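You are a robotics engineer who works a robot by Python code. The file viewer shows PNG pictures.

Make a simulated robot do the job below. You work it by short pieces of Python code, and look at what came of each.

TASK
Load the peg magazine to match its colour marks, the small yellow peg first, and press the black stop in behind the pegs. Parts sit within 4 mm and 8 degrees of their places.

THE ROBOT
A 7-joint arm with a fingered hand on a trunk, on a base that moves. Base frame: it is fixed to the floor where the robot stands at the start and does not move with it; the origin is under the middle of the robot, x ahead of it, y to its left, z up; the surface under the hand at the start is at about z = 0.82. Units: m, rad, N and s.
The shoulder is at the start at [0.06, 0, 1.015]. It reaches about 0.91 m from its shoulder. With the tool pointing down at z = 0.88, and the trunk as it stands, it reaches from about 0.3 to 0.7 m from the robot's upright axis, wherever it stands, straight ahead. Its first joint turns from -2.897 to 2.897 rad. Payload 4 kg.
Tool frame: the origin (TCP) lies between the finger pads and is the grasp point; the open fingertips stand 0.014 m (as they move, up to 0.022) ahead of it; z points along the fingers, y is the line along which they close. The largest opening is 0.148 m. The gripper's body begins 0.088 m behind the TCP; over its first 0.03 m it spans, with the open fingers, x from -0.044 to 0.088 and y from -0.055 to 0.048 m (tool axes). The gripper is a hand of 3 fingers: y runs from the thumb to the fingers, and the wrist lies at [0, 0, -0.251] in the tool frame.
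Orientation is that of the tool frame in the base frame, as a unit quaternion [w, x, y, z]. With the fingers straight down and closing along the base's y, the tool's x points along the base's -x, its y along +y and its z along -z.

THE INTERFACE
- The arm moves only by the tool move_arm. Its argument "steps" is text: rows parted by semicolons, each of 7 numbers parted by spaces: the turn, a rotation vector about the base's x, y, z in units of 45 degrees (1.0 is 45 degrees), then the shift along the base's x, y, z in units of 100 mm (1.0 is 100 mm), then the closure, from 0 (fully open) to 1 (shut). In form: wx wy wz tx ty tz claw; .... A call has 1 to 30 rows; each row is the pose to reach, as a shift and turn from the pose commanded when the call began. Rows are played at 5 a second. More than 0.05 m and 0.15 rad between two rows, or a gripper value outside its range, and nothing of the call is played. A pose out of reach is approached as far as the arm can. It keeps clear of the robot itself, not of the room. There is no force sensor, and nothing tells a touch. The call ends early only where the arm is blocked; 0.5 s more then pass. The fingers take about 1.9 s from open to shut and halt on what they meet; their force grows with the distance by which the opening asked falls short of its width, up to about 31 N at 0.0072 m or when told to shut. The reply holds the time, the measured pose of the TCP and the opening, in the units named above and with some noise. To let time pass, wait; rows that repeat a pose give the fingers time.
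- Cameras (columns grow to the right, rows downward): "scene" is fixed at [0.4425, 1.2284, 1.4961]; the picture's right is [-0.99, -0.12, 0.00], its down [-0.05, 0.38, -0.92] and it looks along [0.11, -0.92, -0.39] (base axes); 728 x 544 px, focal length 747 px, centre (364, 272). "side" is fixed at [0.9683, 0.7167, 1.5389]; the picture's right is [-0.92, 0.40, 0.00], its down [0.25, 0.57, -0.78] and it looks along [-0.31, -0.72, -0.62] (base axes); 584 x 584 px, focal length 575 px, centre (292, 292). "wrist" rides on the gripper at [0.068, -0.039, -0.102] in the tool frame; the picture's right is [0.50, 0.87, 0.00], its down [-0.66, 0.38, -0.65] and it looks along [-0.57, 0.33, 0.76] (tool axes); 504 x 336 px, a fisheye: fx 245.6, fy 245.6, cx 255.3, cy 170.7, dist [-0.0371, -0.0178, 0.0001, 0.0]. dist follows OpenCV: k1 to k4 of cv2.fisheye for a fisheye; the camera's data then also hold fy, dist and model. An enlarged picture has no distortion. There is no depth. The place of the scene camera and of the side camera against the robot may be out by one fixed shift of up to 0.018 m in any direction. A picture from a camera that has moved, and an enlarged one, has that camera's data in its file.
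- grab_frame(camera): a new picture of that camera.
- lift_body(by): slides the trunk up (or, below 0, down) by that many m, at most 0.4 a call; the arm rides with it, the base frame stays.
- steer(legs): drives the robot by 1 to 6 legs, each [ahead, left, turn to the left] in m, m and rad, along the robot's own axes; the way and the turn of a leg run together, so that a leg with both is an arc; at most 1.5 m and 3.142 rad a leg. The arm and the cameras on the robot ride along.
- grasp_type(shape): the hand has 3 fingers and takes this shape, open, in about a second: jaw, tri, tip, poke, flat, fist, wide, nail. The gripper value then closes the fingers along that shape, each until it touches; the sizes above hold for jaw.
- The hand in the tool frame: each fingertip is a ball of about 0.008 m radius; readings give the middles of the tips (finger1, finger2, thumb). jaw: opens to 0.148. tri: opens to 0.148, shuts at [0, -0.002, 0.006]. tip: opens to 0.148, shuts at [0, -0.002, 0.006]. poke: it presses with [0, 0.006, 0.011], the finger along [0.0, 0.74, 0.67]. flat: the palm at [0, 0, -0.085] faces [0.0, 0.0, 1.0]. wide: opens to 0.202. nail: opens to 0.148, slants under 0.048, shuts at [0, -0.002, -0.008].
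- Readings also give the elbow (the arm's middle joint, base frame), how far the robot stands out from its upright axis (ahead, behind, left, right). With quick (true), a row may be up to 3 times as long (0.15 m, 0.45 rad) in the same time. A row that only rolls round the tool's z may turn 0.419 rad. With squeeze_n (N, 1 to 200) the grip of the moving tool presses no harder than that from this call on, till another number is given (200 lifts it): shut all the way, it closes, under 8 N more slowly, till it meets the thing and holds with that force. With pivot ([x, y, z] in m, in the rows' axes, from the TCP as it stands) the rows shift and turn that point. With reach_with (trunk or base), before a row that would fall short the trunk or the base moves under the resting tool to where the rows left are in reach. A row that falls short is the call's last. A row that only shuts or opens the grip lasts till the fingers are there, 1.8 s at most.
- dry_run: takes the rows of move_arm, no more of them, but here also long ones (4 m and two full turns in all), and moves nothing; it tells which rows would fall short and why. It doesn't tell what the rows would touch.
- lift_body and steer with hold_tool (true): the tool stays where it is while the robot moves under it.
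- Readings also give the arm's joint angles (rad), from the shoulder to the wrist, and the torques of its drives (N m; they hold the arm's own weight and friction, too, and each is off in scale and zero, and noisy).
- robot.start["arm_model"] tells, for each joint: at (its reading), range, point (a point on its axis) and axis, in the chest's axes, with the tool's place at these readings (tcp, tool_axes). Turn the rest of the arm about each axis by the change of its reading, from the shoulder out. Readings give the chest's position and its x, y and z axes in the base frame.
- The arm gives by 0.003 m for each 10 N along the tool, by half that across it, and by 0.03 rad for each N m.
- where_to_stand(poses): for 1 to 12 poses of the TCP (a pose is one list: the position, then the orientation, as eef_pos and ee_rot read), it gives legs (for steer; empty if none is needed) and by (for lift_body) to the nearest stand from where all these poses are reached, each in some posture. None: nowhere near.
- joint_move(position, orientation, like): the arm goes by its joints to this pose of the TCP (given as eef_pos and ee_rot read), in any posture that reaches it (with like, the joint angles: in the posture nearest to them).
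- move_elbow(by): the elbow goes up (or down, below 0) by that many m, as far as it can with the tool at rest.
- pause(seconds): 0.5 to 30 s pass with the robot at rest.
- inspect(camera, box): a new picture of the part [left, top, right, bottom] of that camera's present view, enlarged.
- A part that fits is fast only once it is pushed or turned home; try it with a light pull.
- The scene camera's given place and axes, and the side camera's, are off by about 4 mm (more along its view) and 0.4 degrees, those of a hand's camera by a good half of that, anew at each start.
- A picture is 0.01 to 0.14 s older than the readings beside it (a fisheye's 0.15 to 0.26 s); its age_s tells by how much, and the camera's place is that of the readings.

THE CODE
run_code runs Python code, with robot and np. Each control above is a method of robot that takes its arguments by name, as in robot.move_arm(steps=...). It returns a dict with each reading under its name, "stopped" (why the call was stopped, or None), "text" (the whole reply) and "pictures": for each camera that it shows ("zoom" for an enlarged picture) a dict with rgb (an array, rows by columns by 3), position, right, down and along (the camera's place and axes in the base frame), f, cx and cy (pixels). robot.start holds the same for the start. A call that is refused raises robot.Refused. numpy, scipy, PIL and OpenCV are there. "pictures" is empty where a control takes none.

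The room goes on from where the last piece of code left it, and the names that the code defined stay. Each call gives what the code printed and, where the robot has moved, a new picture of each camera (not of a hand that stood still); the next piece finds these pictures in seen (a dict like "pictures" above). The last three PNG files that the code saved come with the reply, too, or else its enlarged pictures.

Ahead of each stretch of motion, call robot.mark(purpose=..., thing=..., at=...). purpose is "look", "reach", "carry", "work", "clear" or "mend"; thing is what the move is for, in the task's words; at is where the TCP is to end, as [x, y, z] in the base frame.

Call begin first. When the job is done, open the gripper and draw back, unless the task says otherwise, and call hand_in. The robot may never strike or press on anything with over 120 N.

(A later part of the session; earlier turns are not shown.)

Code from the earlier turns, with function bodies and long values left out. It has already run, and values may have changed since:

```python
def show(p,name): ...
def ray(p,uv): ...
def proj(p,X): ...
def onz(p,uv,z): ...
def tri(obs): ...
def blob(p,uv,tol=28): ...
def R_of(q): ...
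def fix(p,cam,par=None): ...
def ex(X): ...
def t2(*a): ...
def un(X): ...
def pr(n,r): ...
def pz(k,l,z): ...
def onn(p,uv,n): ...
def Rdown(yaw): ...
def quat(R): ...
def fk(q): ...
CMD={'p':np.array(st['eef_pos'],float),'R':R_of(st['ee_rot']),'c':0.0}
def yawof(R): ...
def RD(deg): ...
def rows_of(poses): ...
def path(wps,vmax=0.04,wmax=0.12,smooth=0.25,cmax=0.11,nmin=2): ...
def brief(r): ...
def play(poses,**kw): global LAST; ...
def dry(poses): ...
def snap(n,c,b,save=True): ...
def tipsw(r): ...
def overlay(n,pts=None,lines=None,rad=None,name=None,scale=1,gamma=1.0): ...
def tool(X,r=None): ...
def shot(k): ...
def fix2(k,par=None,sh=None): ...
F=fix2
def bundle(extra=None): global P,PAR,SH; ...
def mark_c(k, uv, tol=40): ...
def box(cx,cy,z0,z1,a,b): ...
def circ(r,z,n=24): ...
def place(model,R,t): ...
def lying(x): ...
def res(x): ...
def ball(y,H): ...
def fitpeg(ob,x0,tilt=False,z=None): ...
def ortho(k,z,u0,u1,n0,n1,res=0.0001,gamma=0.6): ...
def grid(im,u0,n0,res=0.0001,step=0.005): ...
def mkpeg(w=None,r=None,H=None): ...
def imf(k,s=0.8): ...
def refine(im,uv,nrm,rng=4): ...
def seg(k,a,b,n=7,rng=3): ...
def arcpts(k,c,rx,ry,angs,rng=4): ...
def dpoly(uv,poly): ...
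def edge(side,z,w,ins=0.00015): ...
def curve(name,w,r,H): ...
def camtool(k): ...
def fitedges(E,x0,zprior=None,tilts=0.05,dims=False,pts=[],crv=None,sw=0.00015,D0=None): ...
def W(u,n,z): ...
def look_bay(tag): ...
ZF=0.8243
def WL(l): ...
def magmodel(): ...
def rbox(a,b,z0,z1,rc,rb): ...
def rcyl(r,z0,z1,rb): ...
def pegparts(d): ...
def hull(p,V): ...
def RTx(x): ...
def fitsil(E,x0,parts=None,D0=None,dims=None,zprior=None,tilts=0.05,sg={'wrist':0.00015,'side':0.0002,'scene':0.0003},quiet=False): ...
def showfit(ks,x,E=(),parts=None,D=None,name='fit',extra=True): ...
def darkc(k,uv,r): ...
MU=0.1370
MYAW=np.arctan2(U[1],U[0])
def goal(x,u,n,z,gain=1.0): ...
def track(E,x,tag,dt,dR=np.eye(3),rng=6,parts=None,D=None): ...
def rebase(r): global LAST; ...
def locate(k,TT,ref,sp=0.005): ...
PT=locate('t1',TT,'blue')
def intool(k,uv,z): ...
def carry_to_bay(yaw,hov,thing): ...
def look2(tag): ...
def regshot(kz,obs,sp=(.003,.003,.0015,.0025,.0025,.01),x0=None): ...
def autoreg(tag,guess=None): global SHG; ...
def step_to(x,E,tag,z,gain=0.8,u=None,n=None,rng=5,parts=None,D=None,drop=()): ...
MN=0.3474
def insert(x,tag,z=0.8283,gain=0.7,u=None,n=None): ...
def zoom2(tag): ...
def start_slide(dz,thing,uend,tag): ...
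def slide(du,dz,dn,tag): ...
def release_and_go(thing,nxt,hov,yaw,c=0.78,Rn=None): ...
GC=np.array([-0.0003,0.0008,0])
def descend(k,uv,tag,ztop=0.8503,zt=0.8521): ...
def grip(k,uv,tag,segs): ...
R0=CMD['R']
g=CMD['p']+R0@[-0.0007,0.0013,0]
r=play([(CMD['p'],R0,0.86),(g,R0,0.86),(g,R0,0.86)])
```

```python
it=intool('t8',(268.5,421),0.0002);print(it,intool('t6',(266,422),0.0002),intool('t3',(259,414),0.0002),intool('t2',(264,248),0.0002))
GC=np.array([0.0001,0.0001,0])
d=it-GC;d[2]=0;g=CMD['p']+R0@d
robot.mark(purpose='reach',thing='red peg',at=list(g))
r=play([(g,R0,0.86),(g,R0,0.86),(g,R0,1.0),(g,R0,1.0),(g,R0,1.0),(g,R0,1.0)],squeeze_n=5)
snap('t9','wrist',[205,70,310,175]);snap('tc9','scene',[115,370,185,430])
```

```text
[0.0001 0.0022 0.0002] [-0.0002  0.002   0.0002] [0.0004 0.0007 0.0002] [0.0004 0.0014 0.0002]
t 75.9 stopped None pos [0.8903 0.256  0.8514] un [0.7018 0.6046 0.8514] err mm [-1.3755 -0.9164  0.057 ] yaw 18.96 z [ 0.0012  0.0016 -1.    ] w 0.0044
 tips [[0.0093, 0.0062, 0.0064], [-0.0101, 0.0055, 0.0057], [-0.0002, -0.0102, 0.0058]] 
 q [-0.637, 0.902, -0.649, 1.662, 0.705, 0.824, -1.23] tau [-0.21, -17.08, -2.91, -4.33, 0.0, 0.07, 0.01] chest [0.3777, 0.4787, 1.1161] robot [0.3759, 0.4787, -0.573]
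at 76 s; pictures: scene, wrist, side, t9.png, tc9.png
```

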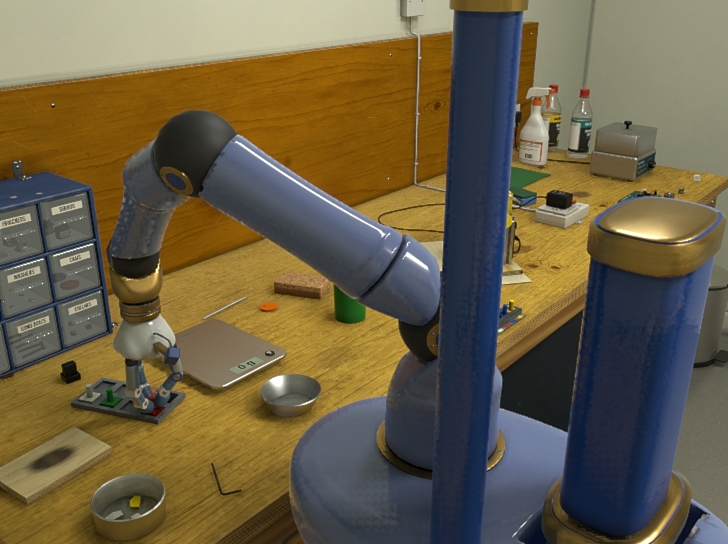

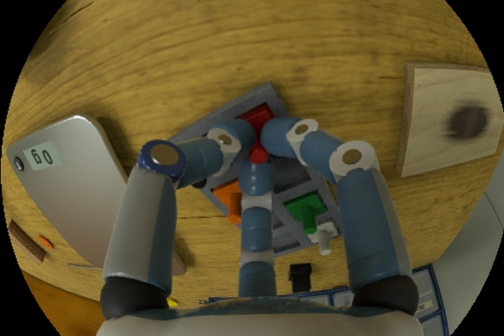

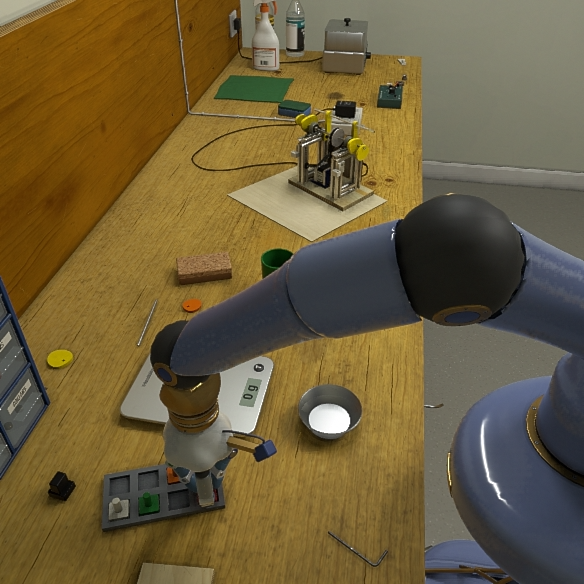

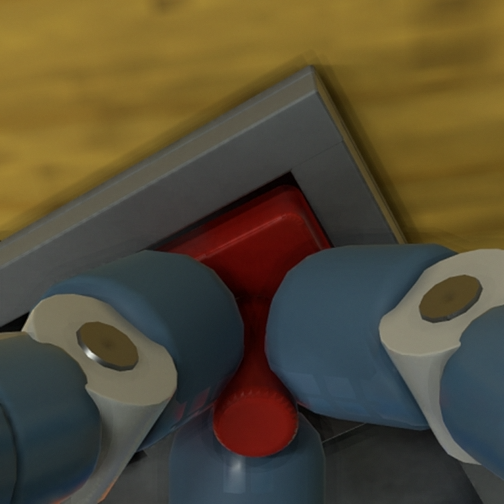

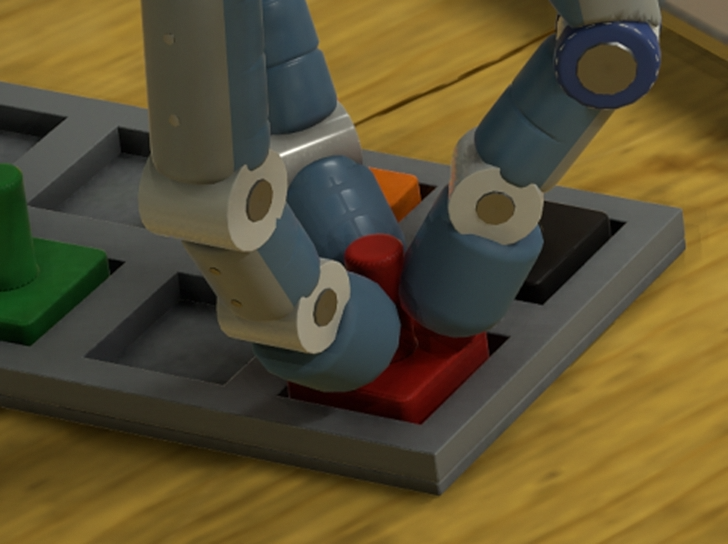

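```python
r=carry_to_bay(-3.6,W(MU+0.0003,MN+0.0014,0.8675),'red peg');look2('11')
```

```text
24
t 81.0 stopped None pos [ 0.3649 -0.0769  0.8671] un [0.1355 0.3474 0.8671] err mm [-2.1276 -0.7193 -0.4   ] yaw -3.49 z [-0.0028  0.0001 -1.    ] w 0.0044
 tips [[0.0104, 0.0041, 0.0055], [-0.01, 0.0062, 0.0059], [-0.0002, -0.0102, 0.0058]] 
 q [0.635, 0.967, -0.749, 1.532, 0.756, 0.948, -2.135] tau [-0.46, -18.02, -3.64, -4.11, -0.05, 0.0, 0.01] chest [0.3775, 0.4786, 1.1162] robot [0.3759, 0.4787, -0.573]
at 81 s; pictures: scene, wrist, side, a11.png, s11.png
```

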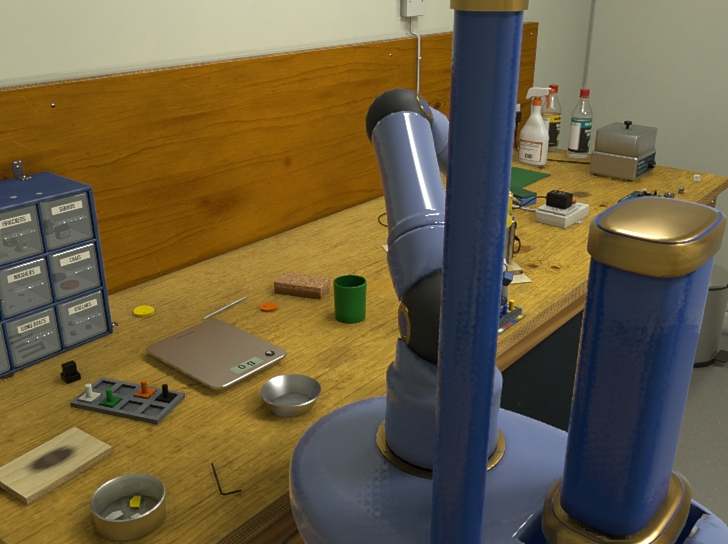

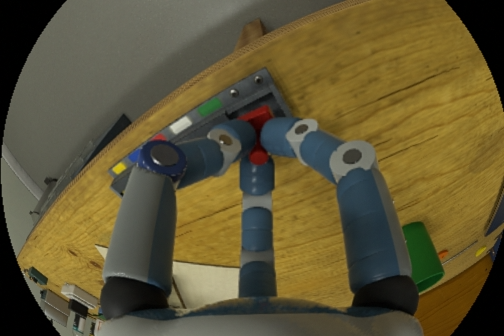

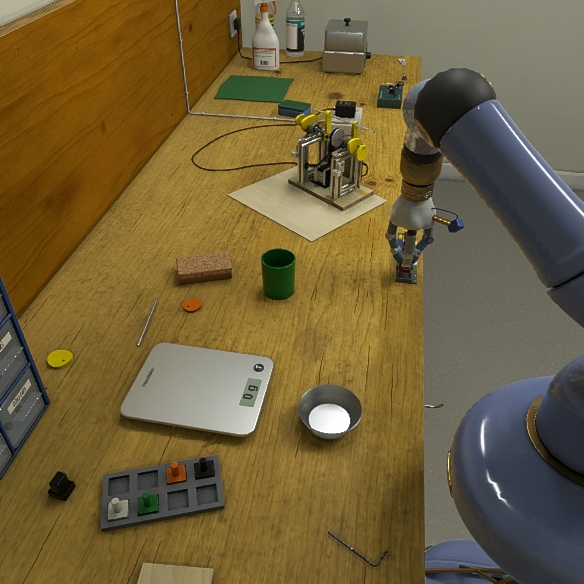

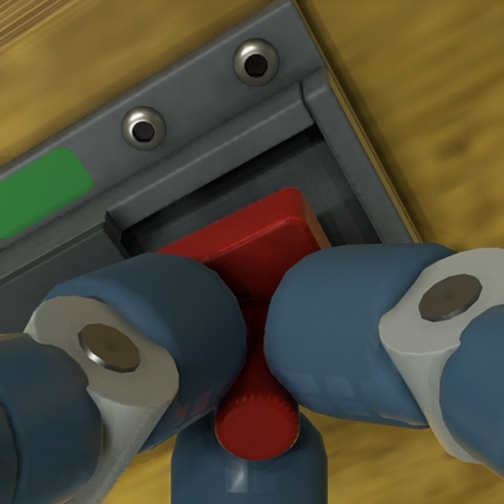

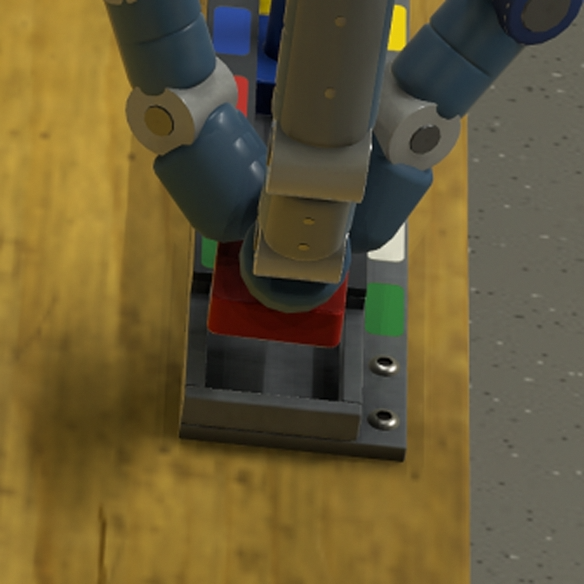

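```python
autoreg('11',[(143,131),(256,65)])
E11=[('a11','b',seg('a11',(163,249),(280,190))),('a11','b',seg('a11',(305,199),(329,240),4,2)),('a11','s',arcpts('a11',(257,424),42,36,range(10,180,20),2)),
('s11','b',seg('s11',(217,334),(331,346))),('s11','b',seg('s11',(214,255),(207,323),6,2)),('s11','b',seg('s11',(347,290),(342,336),5,2))]
x11=fitsil(E11,list(W(MU,MN,0.840))+[MYAW,0,0]);showfit(['a11','s11'],x11,E11)
```

```text
shot corr [-0.7769 -0.0828  0.5067  0.0137  0.0578 -1.6068] res [-0.4  0.   0.4 -0. ]
9 [ 0.6 -0.7] 0.99; 8 [ 0.3 -1. ] 0.64; 5 [1.2 0. ] 0.74; shot corr [-0.871   0.194   1.3518 -0.1162  0.2144 -0.0674] res [-0.1 -0.4  0.5 -0.1 -0.3  0.4]
un mm [135.6584 348.2707 840.537 ] yaw-mag -1.89 tilt about u,n [-0.2448 -0.1956] dims [] rms 0.63
  res [('a11', 'b', -0.07, 0.03), ('a11', 'b', -0.01, 0.02), ('a11', 's', 0.01, 0.05), ('s11', 'b', 0.06, 0.09), ('s11', 'b', -0.19, 0.15), ('s11', 'b', -0.09, 0.07)]
at 81 s; pictures: fit.png
```

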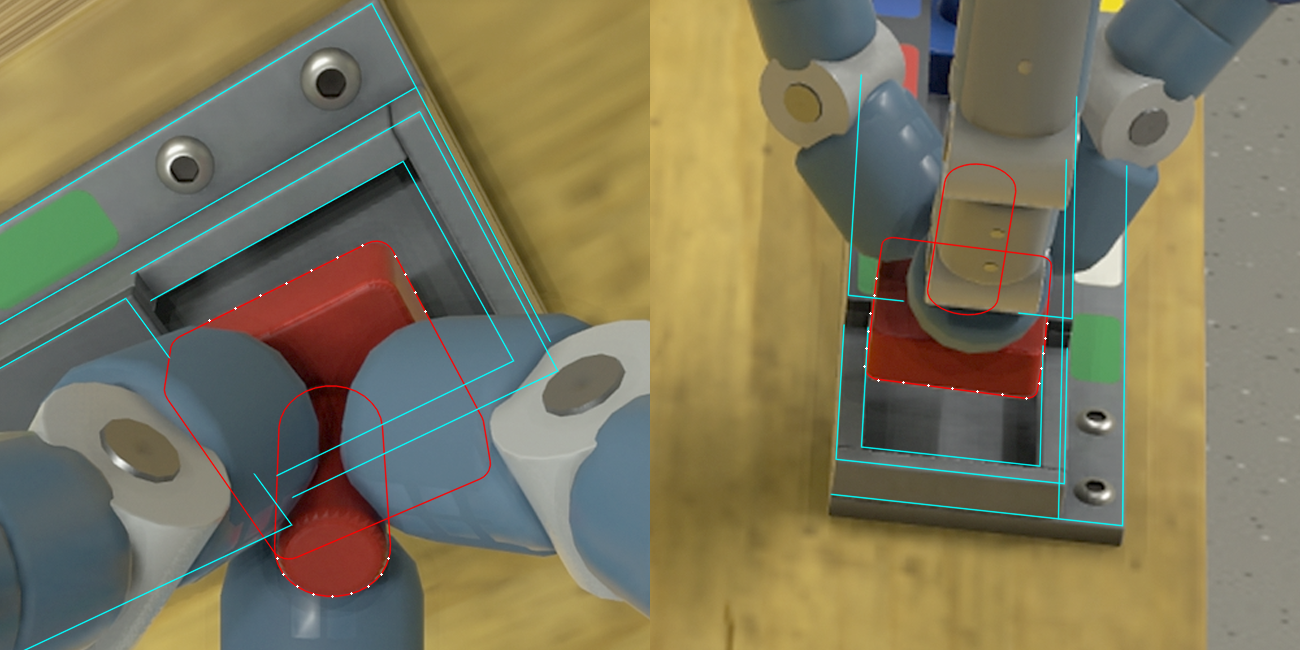

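```python
x12,E12=step_to(x11,E11,'12',0.8328,gain=0.9,rng=4);zoom2('12')
```

```text
move mm [ 1.2771 -0.8133 -7.7343]
t 82.1 stopped None pos [ 0.3667 -0.0747  0.8608] un [0.1384 0.3477 0.8608] err mm [-0.3466 -0.0333  1.0343] yaw -2.11 z [-0.0055  0.0086 -0.9999] w 0.0044
 tips [[0.0104, 0.0041, 0.0055], [-0.01, 0.0062, 0.0059], [-0.0002, -0.0102, 0.0058]] 
 q [0.639, 0.977, -0.737, 1.531, 0.752, 0.941, -2.152] tau [0.08, -17.57, -3.54, -4.39, -0.02, 0.07, 0.02] chest [0.3775, 0.4785, 1.1162] robot [0.3759, 0.4787, -0.573]
shot corr [ 1.1327 -0.3891  0.7619  0.0062  0.0174 -1.9118] res [-0.5  0.1  0.5 -0. ]
9 [ 0.3 -0.9] 0.96; 8 [-0.2 -0.4] 0.67; 5 [ 2.2 -1.3] 0.74; shot corr [ 1.1076 -0.1082  1.4891 -0.1552  0.1734  1.7605] res [-0.3 -0.4  0.5 -0.1 -0.2  0.5]
un mm [137.5303 347.9658 832.7591] yaw-mag 0.24 tilt about u,n [-0.1101  1.2921] dims [] rms 0.98
  res [('a12', 'b', -0.04, 0.04), ('a12', 'b', -0.03, 0.08), ('a12', 's', 0.02, 0.25), ('s12', 'b', 0.06, 0.12), ('s12', 'b', -0.05, 0.21), ('s12', 'b', 0.05, 0.1)]
at 82 s; pictures: scene, wrist, side, s12.png, fit.png, z.png
```

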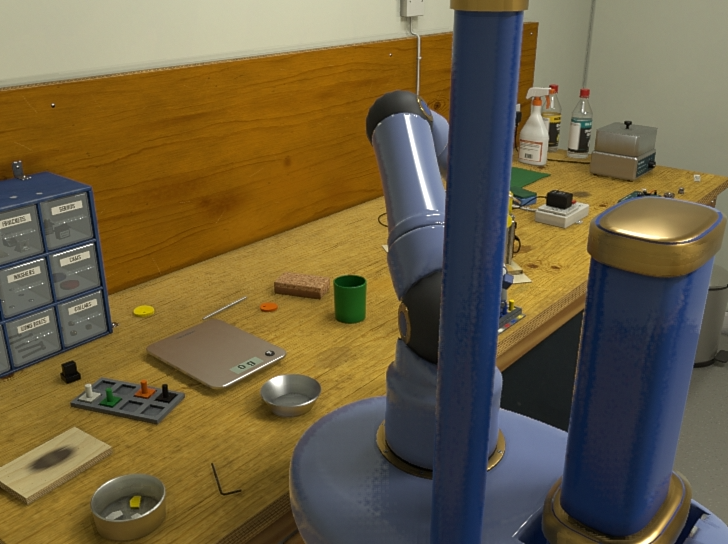

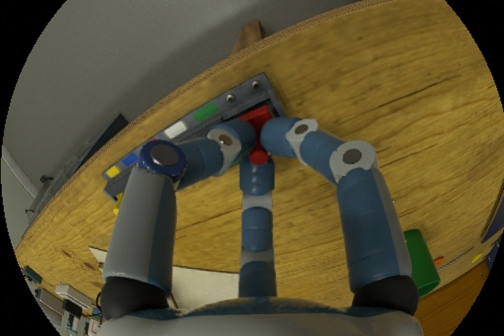

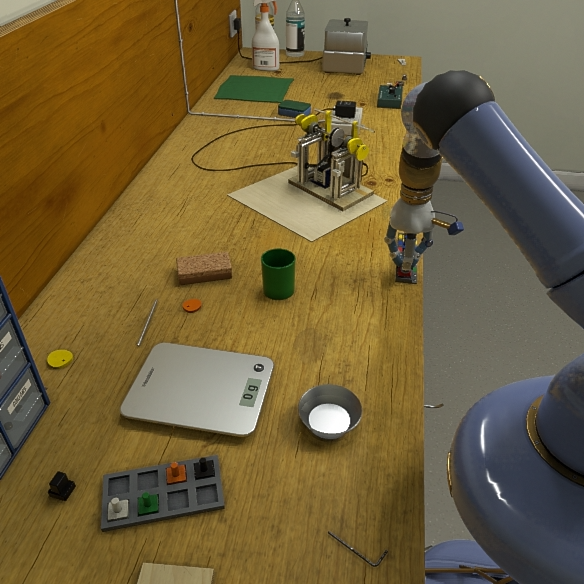

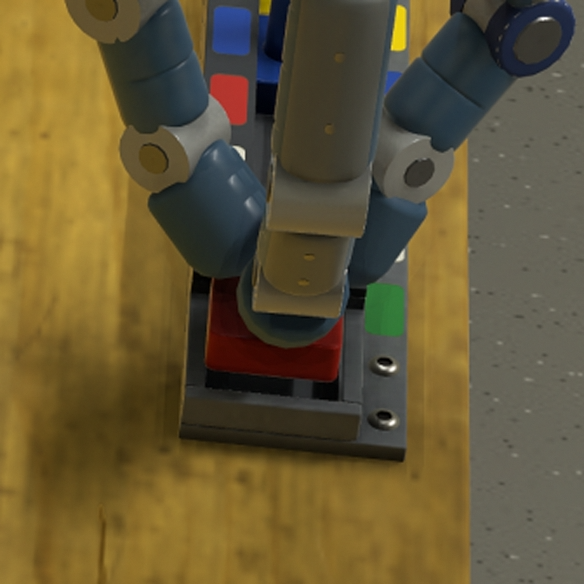

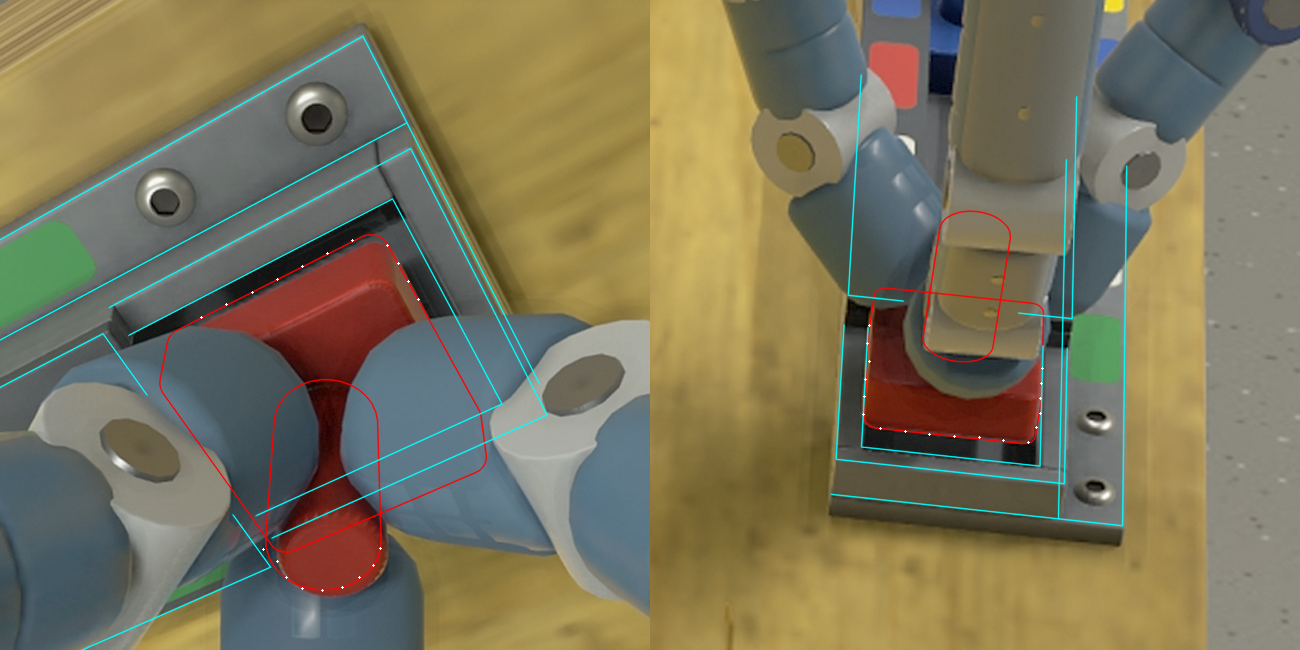

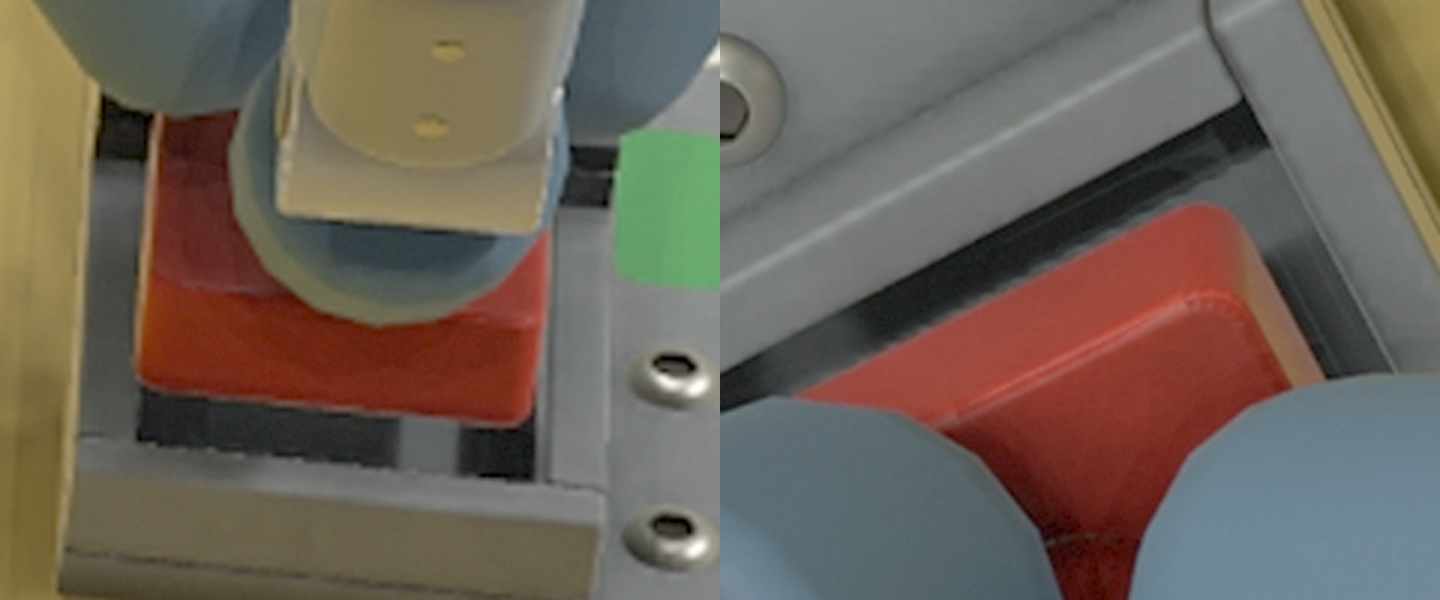

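```python
insert(x12,'13',gain=0.2,n=MN-0.0003)
```

```text
move mm [-0.4085 -0.8542 -4.4641]
t 83.7 stopped None pos [ 0.3649 -0.0755  0.8543] un [0.1367 0.3466 0.8543] err mm [-1.2081 -0.9594 -1.0016] yaw -2.11 z [-0.0043 -0.0013 -1.    ] w 0.0044
 tips [[0.0088, 0.0059, 0.0061], [-0.01, 0.0062, 0.0059], [-0.0002, -0.0102, 0.0058]] 
 q [0.646, 0.981, -0.726, 1.538, 0.761, 0.922, -2.162] tau [-0.36, -17.54, -3.41, -4.0, -0.03, 0.02, 0.01] chest [0.3775, 0.4785, 1.1162] robot [0.3759, 0.4787, -0.573]
at 84 s; pictures: scene, wrist, side, a13.png, s13.png, z.png
```

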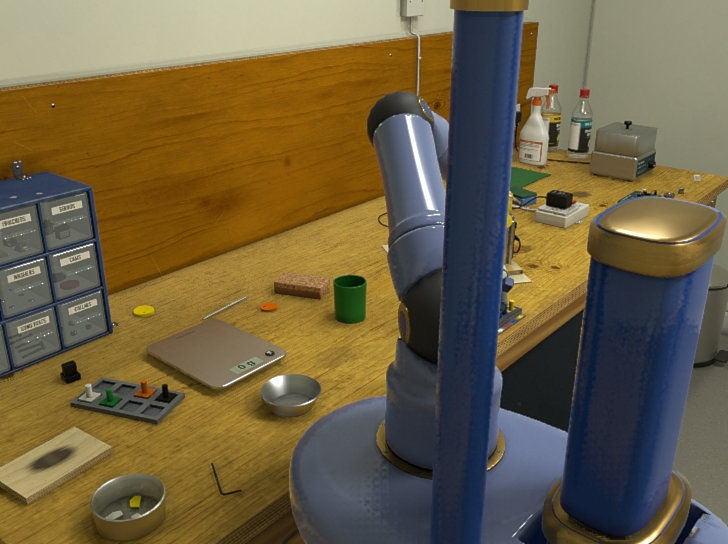

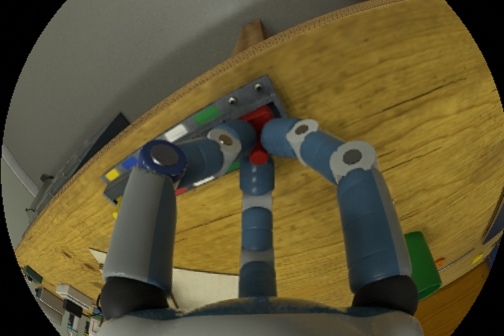

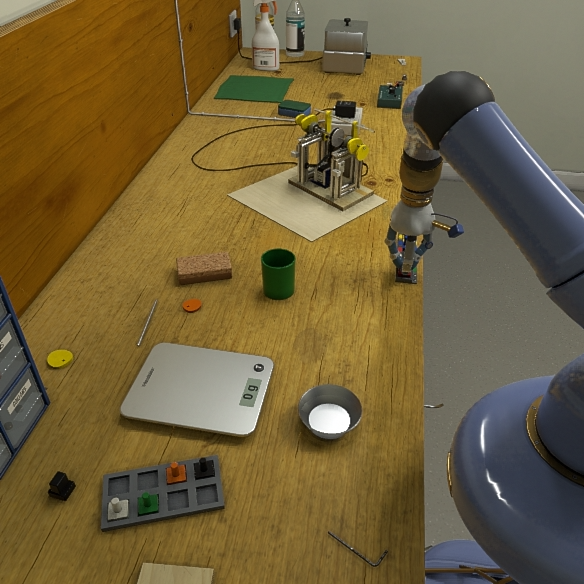

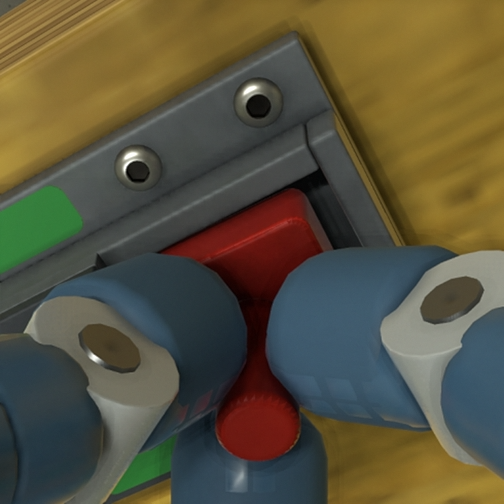

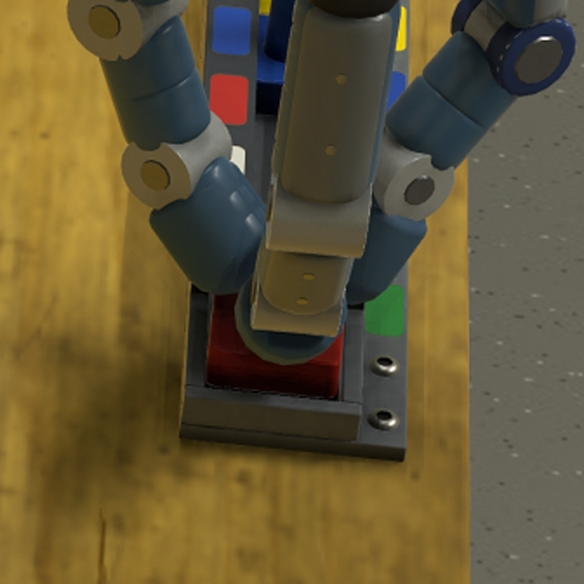

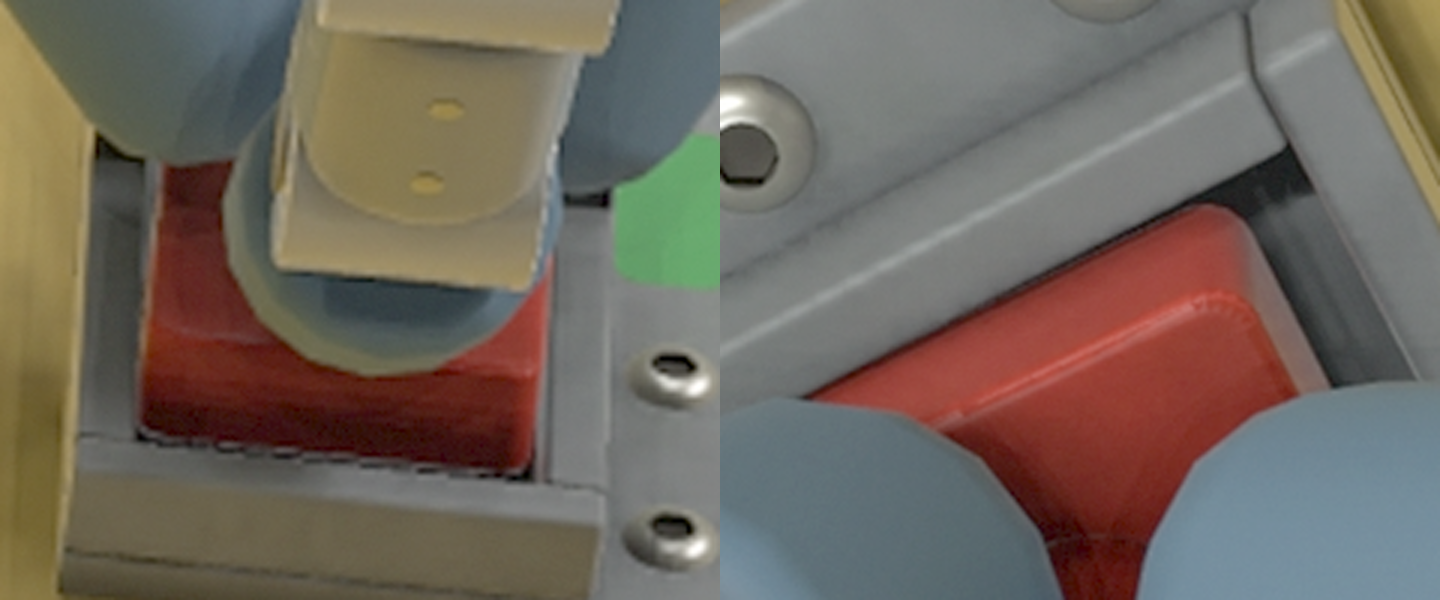

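```python
start_slide(0.0040,'red peg',0.059,'14')
```

```text
t 85.8 stopped None pos [ 0.3573 -0.088   0.851 ] un [0.1221 0.3471 0.851 ] err mm [-1.1397 -1.7463 -0.3016] yaw -2.11 z [-0.0043 -0.0013 -1.    ] w 0.0044
 tips [[0.0088, 0.0059, 0.0061], [-0.01, 0.0062, 0.0059], [-0.0002, -0.0102, 0.0058]] 
 q [0.681, 1.014, -0.717, 1.473, 0.756, 0.942, -2.154] tau [0.27, -18.57, -3.21, -4.12, 0.01, 0.01, -0.02] chest [0.3775, 0.4785, 1.1162] robot [0.3759, 0.4787, -0.573]
at 86 s; pictures: scene, wrist, side, a14.png, s14.png
```

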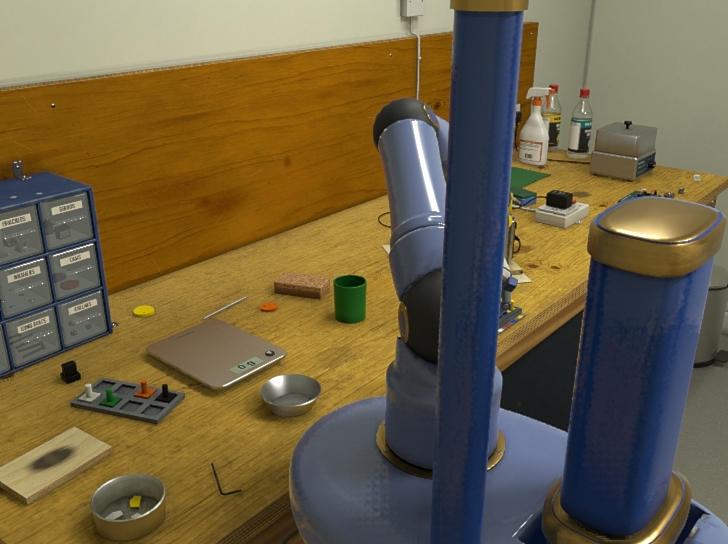

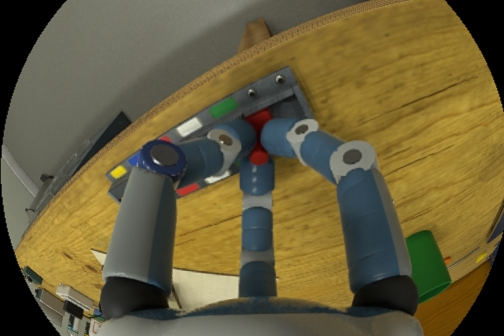

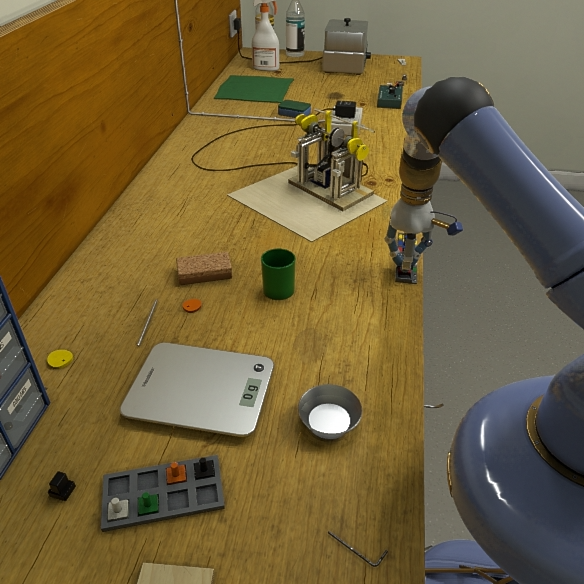

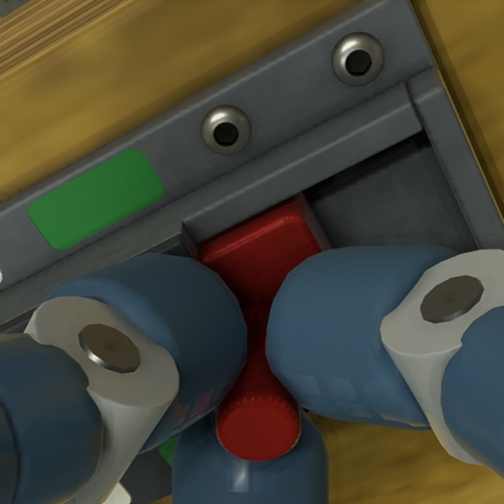

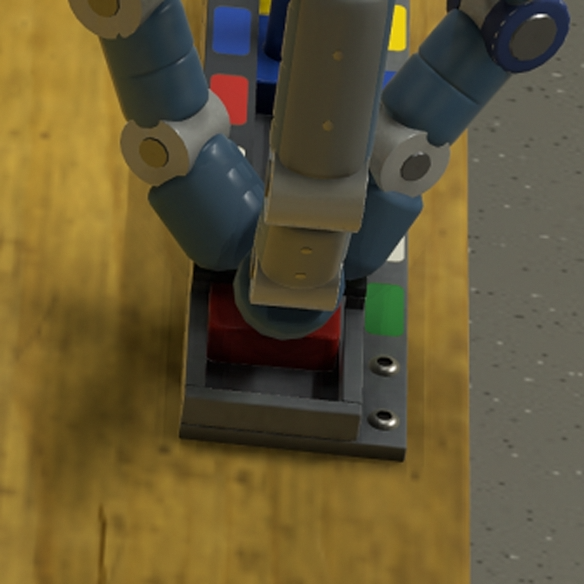

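```python
ur=un(onz(F('s14'),(275,366),ZF+0.0003));print(ur)
slide(ur[0]-0.0714+0.0004,0.0,0.0,'15')
```

```text
[0.135  0.3465 0.8246]
t 87.7 stopped None pos [ 0.323  -0.1404  0.852 ] un [0.0595 0.3471 0.852 ] err mm [-0.408  -0.6371  0.6984] yaw -2.11 z [-0.0028  0.0001 -1.    ] w 0.0044
 tips [[0.0101, 0.0051, 0.0063], [-0.01, 0.0062, 0.0059], [-0.0002, -0.0102, 0.0058]] 
 q [0.815, 1.161, -0.728, 1.134, 0.749, 1.101, -2.091] tau [-0.12, -20.3, -3.11, -4.11, -0.03, 0.0, -0.02] chest [0.3775, 0.4785, 1.1157] robot [0.3759, 0.4787, -0.573]
at 88 s; pictures: scene, wrist, side, a15.png, s15.png
```

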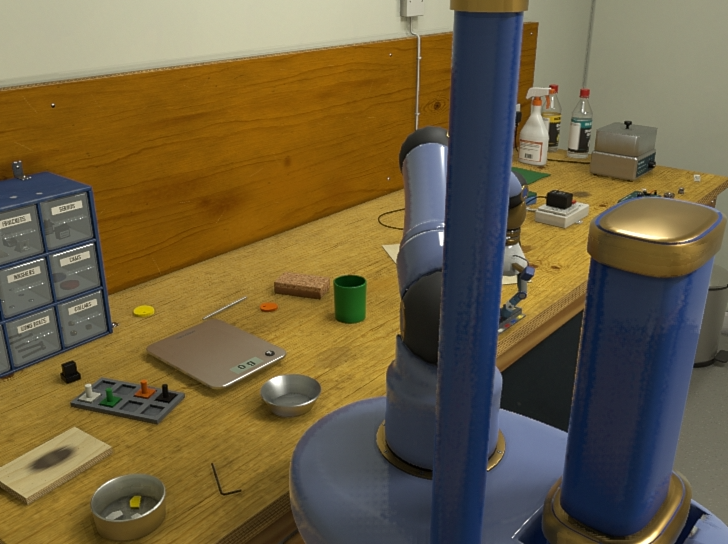

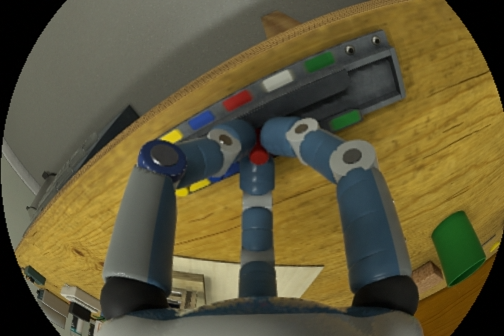

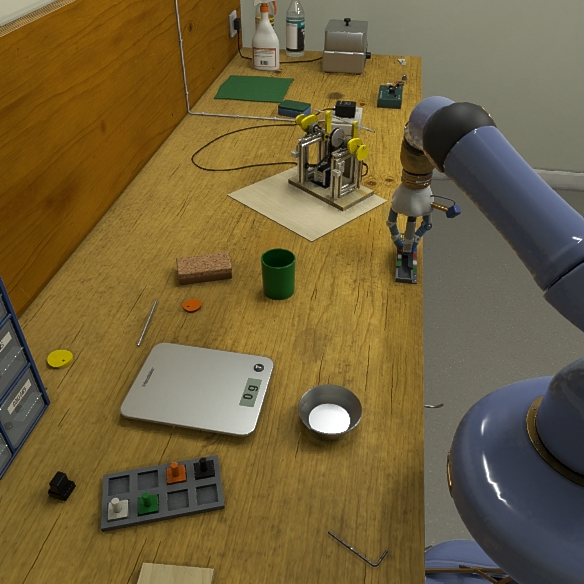

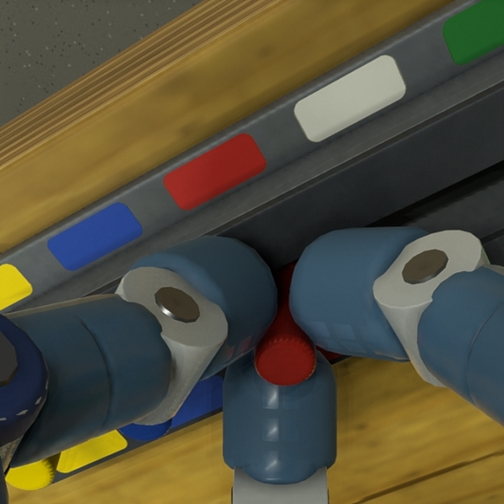

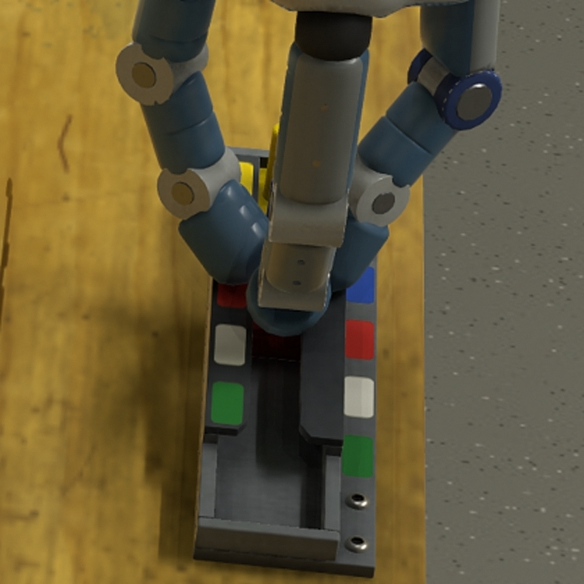

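```python
ub=un(onz(F('s15'),(276,360),ZF));print('rear edge',ub,'stems',[un(onz(F('a15'),uv,0.854)) for uv in [(286,361),(150,420),(30,472)]])
if abs(ub[0]-0.0716)<0.002:
    hw=PT['white']+[0.002,0,0];hw[2]=0.885
    release_and_go('red peg','white peg',hw,18.9)
    snap('t10','wrist',[170,40,345,215]);snap('stw','wrist',[255,130,335,210])
```

```text
rear edge [0.0724 0.3464 0.8243] stems [array([0.0595, 0.3495, 0.854 ]), array([0.0329, 0.3496, 0.854 ]), array([0.0063, 0.3496, 0.854 ])]
t 90.2 stopped None pos [ 0.3269 -0.1385  0.8863] un [0.0632 0.3494 0.8863] err mm [-0.3722 -0.9882  0.9984] yaw -2.27 z [-0.0029 -0.0028 -1.    ] w 0.0323
 tips [[0.0216, 0.0119, 0.0062], [-0.021, 0.0116, 0.0067], [-0.0002, -0.024, 0.0066]] 
 q [0.798, 1.094, -0.742, 1.154, 0.717, 1.141, -2.077] tau [-0.09, -19.96, -3.49, -4.81, -0.1, 0.15, 0.06] chest [0.3774, 0.4784, 1.1157] robot [0.3759, 0.4787, -0.573]
t 94.6 stopped None pos [1.0083 0.233  0.8871] un [0.7472 0.716  0.8871] err mm [-0.2765 -1.2262  2.1   ] yaw 18.80 z [ 0.0023  0.0033 -1.    ] w 0.0323
 tips [[0.0216, 0.0119, 0.0062], [-0.021, 0.0116, 0.0067], [-0.0002, -0.024, 0.0066]] 
 q [-0.511, 1.155, -0.681, 0.97, 0.667, 1.206, -0.981] tau [-0.26, -21.5, -2.68, -4.77, 0.04, 0.07, -0.01] chest [0.3794, 0.4784, 1.1165] robot [0.3759, 0.4787, -0.573]
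at 95 s; pictures: scene, wrist, side, t10.png, stw.png
```

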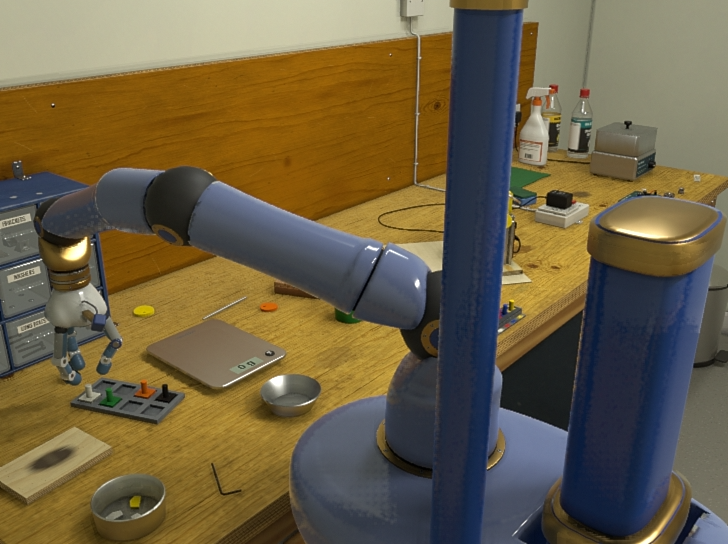

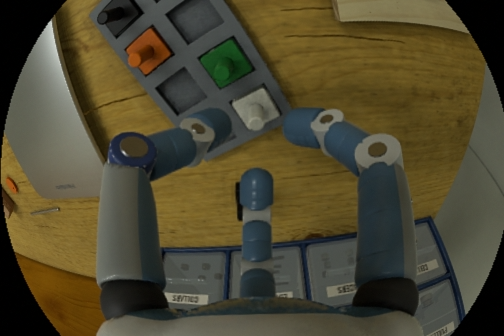

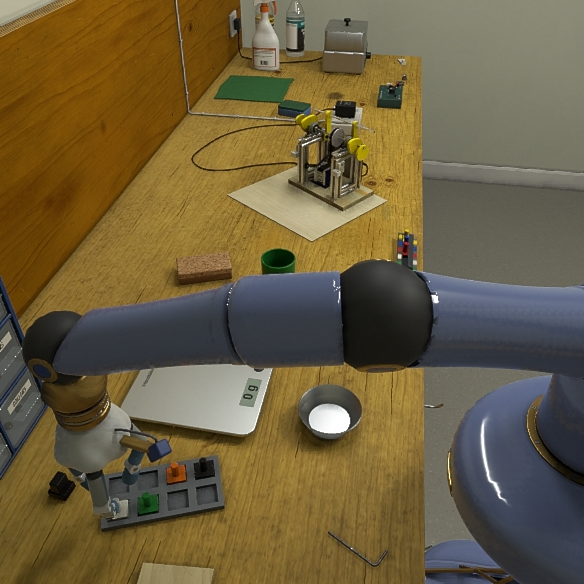

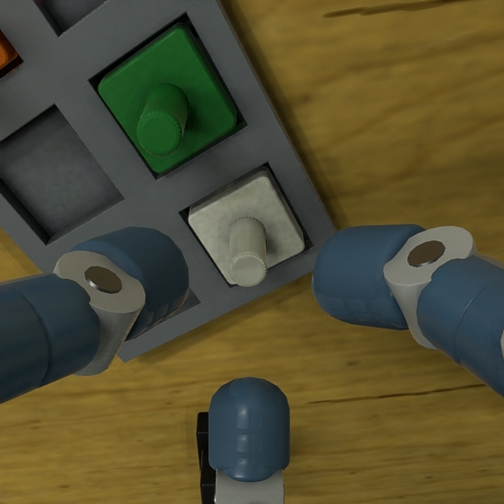

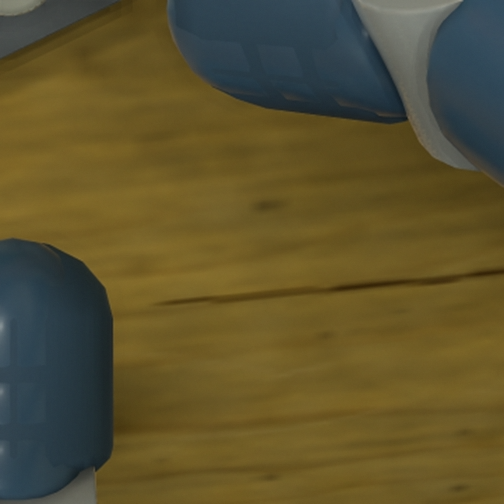

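```python
descend('t10',(248,269),'t11',zt=0.8522)
```

```text
shift mm [  1.0892  -1.5069 -34.4422]
t 95.8 stopped None pos [1.0094 0.2315 0.8524] un [0.7466 0.7177 0.8524] err mm [-0.2657 -1.2193  1.8422] yaw 18.80 z [ 0.0019  0.006  -1.    ] w 0.0323
 tips [[0.0216, 0.0119, 0.0062], [-0.021, 0.0116, 0.0067], [-0.0002, -0.024, 0.0066]] 
 q [-0.496, 1.211, -0.653, 0.958, 0.675, 1.152, -0.983] tau [-0.15, -21.63, -2.71, -4.67, 0.0, 0.04, 0.0] chest [0.3795, 0.4783, 1.1165] robot [0.3759, 0.4787, -0.573]
[1.0082 0.2312 0.8509]
at 96 s; pictures: scene, wrist, side, t11.png
```

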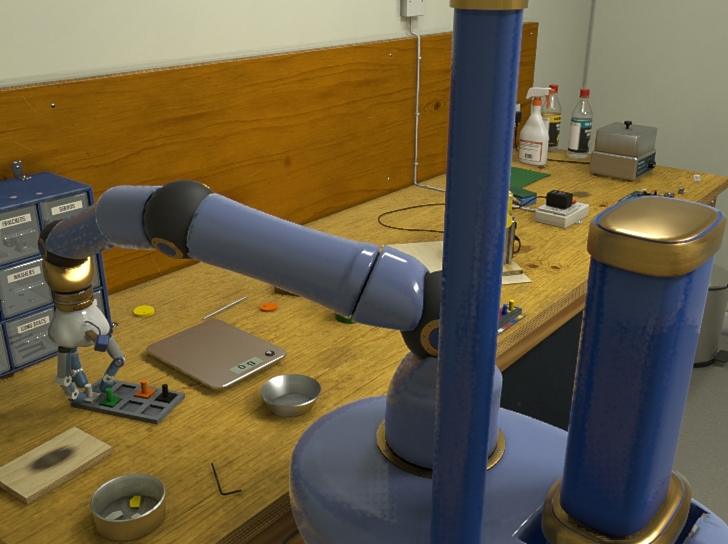

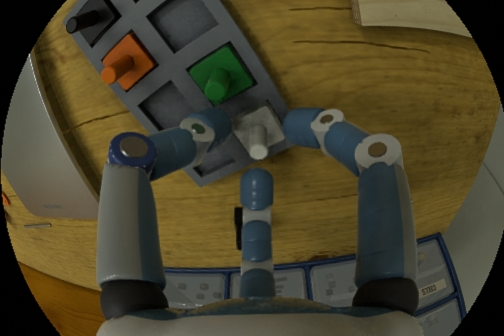

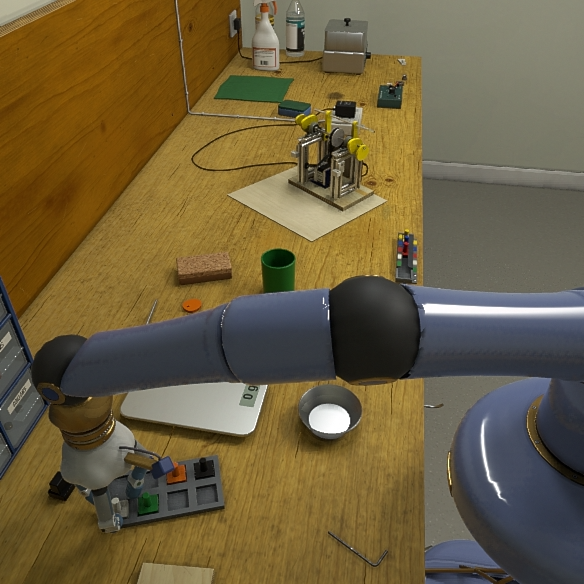

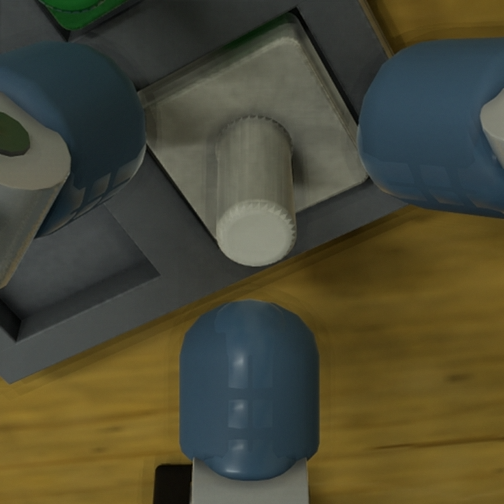

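```python
def grip(k,uv,tag,segs,gain=0.8):
    E=[(k,'s',arcpts(k,uv,40,34,range(-10,200,20),2))]+[(k,'b',seg(k,a,b,5,2)) for a,b in segs]
    tc,Rt=camtool(k);x=fitsil(E,list(tc-[0,0,0.03])+[np.radians(80),0,0],tilts=0.001,zprior=(tc[2]-0.030,0.001))
    it=intool(k,uv,0.0006);print('peg yaw',np.degrees(x[3]),'bottom below tcp',tc[2]-x[2],'stem in tool',it)
    d=it-GC;d[2]=0;g=CMD['p']+gain*(Rt@d);R0=CMD['R'];c=CMD['c']
    play([(g,R0,c),(g,R0,c),(g,R0,1.0),(g,R0,1.0),(g,R0,1.0),(g,R0,1.0)],squeeze_n=5);snap(tag,'wrist',[205,70,310,175]);return np.degrees(x[3])
yw=grip('t11',(256.5,232),'t12',[((150,150),(208,228)),((303,207),(360,182))])
snap('tc12','scene',[55,360,125,420])
```

```text
un mm [746.0518 716.3305 819.7507] yaw-mag 21.06 tilt about u,n [-0.0106 -0.0222] dims [] rms 0.61
  res [('t11', 's', 0.08, 0.07), ('t11', 'b', -0.09, 0.03), ('t11', 'b', -0.01, 0.02)]
peg yaw 77.84992482705475 bottom below tcp 0.03112556472159833 stem in tool [ 0.0018 -0.0005  0.0006]
t 98.1 stopped None pos [1.0078 0.2329 0.8507] un [0.7469 0.7156 0.8507] err mm [-0.9332 -0.9683  0.1397] yaw 18.80 z [ 0.0019  0.006  -1.    ] w 0.0073
 tips [[0.0085, 0.0054, 0.0052], [-0.0108, 0.0061, 0.0058], [-0.0002, -0.0108, 0.006]] 
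 q [-0.499, 1.208, -0.651, 0.97, 0.675, 1.147, -0.984] tau [-0.04, -21.16, -2.71, -4.96, -0.05, 0.13, 0.0] chest [0.3795, 0.4783, 1.1165] robot [0.3759, 0.4787, -0.573]
at 98 s; pictures: scene, wrist, side, t12.png, tc12.png
```

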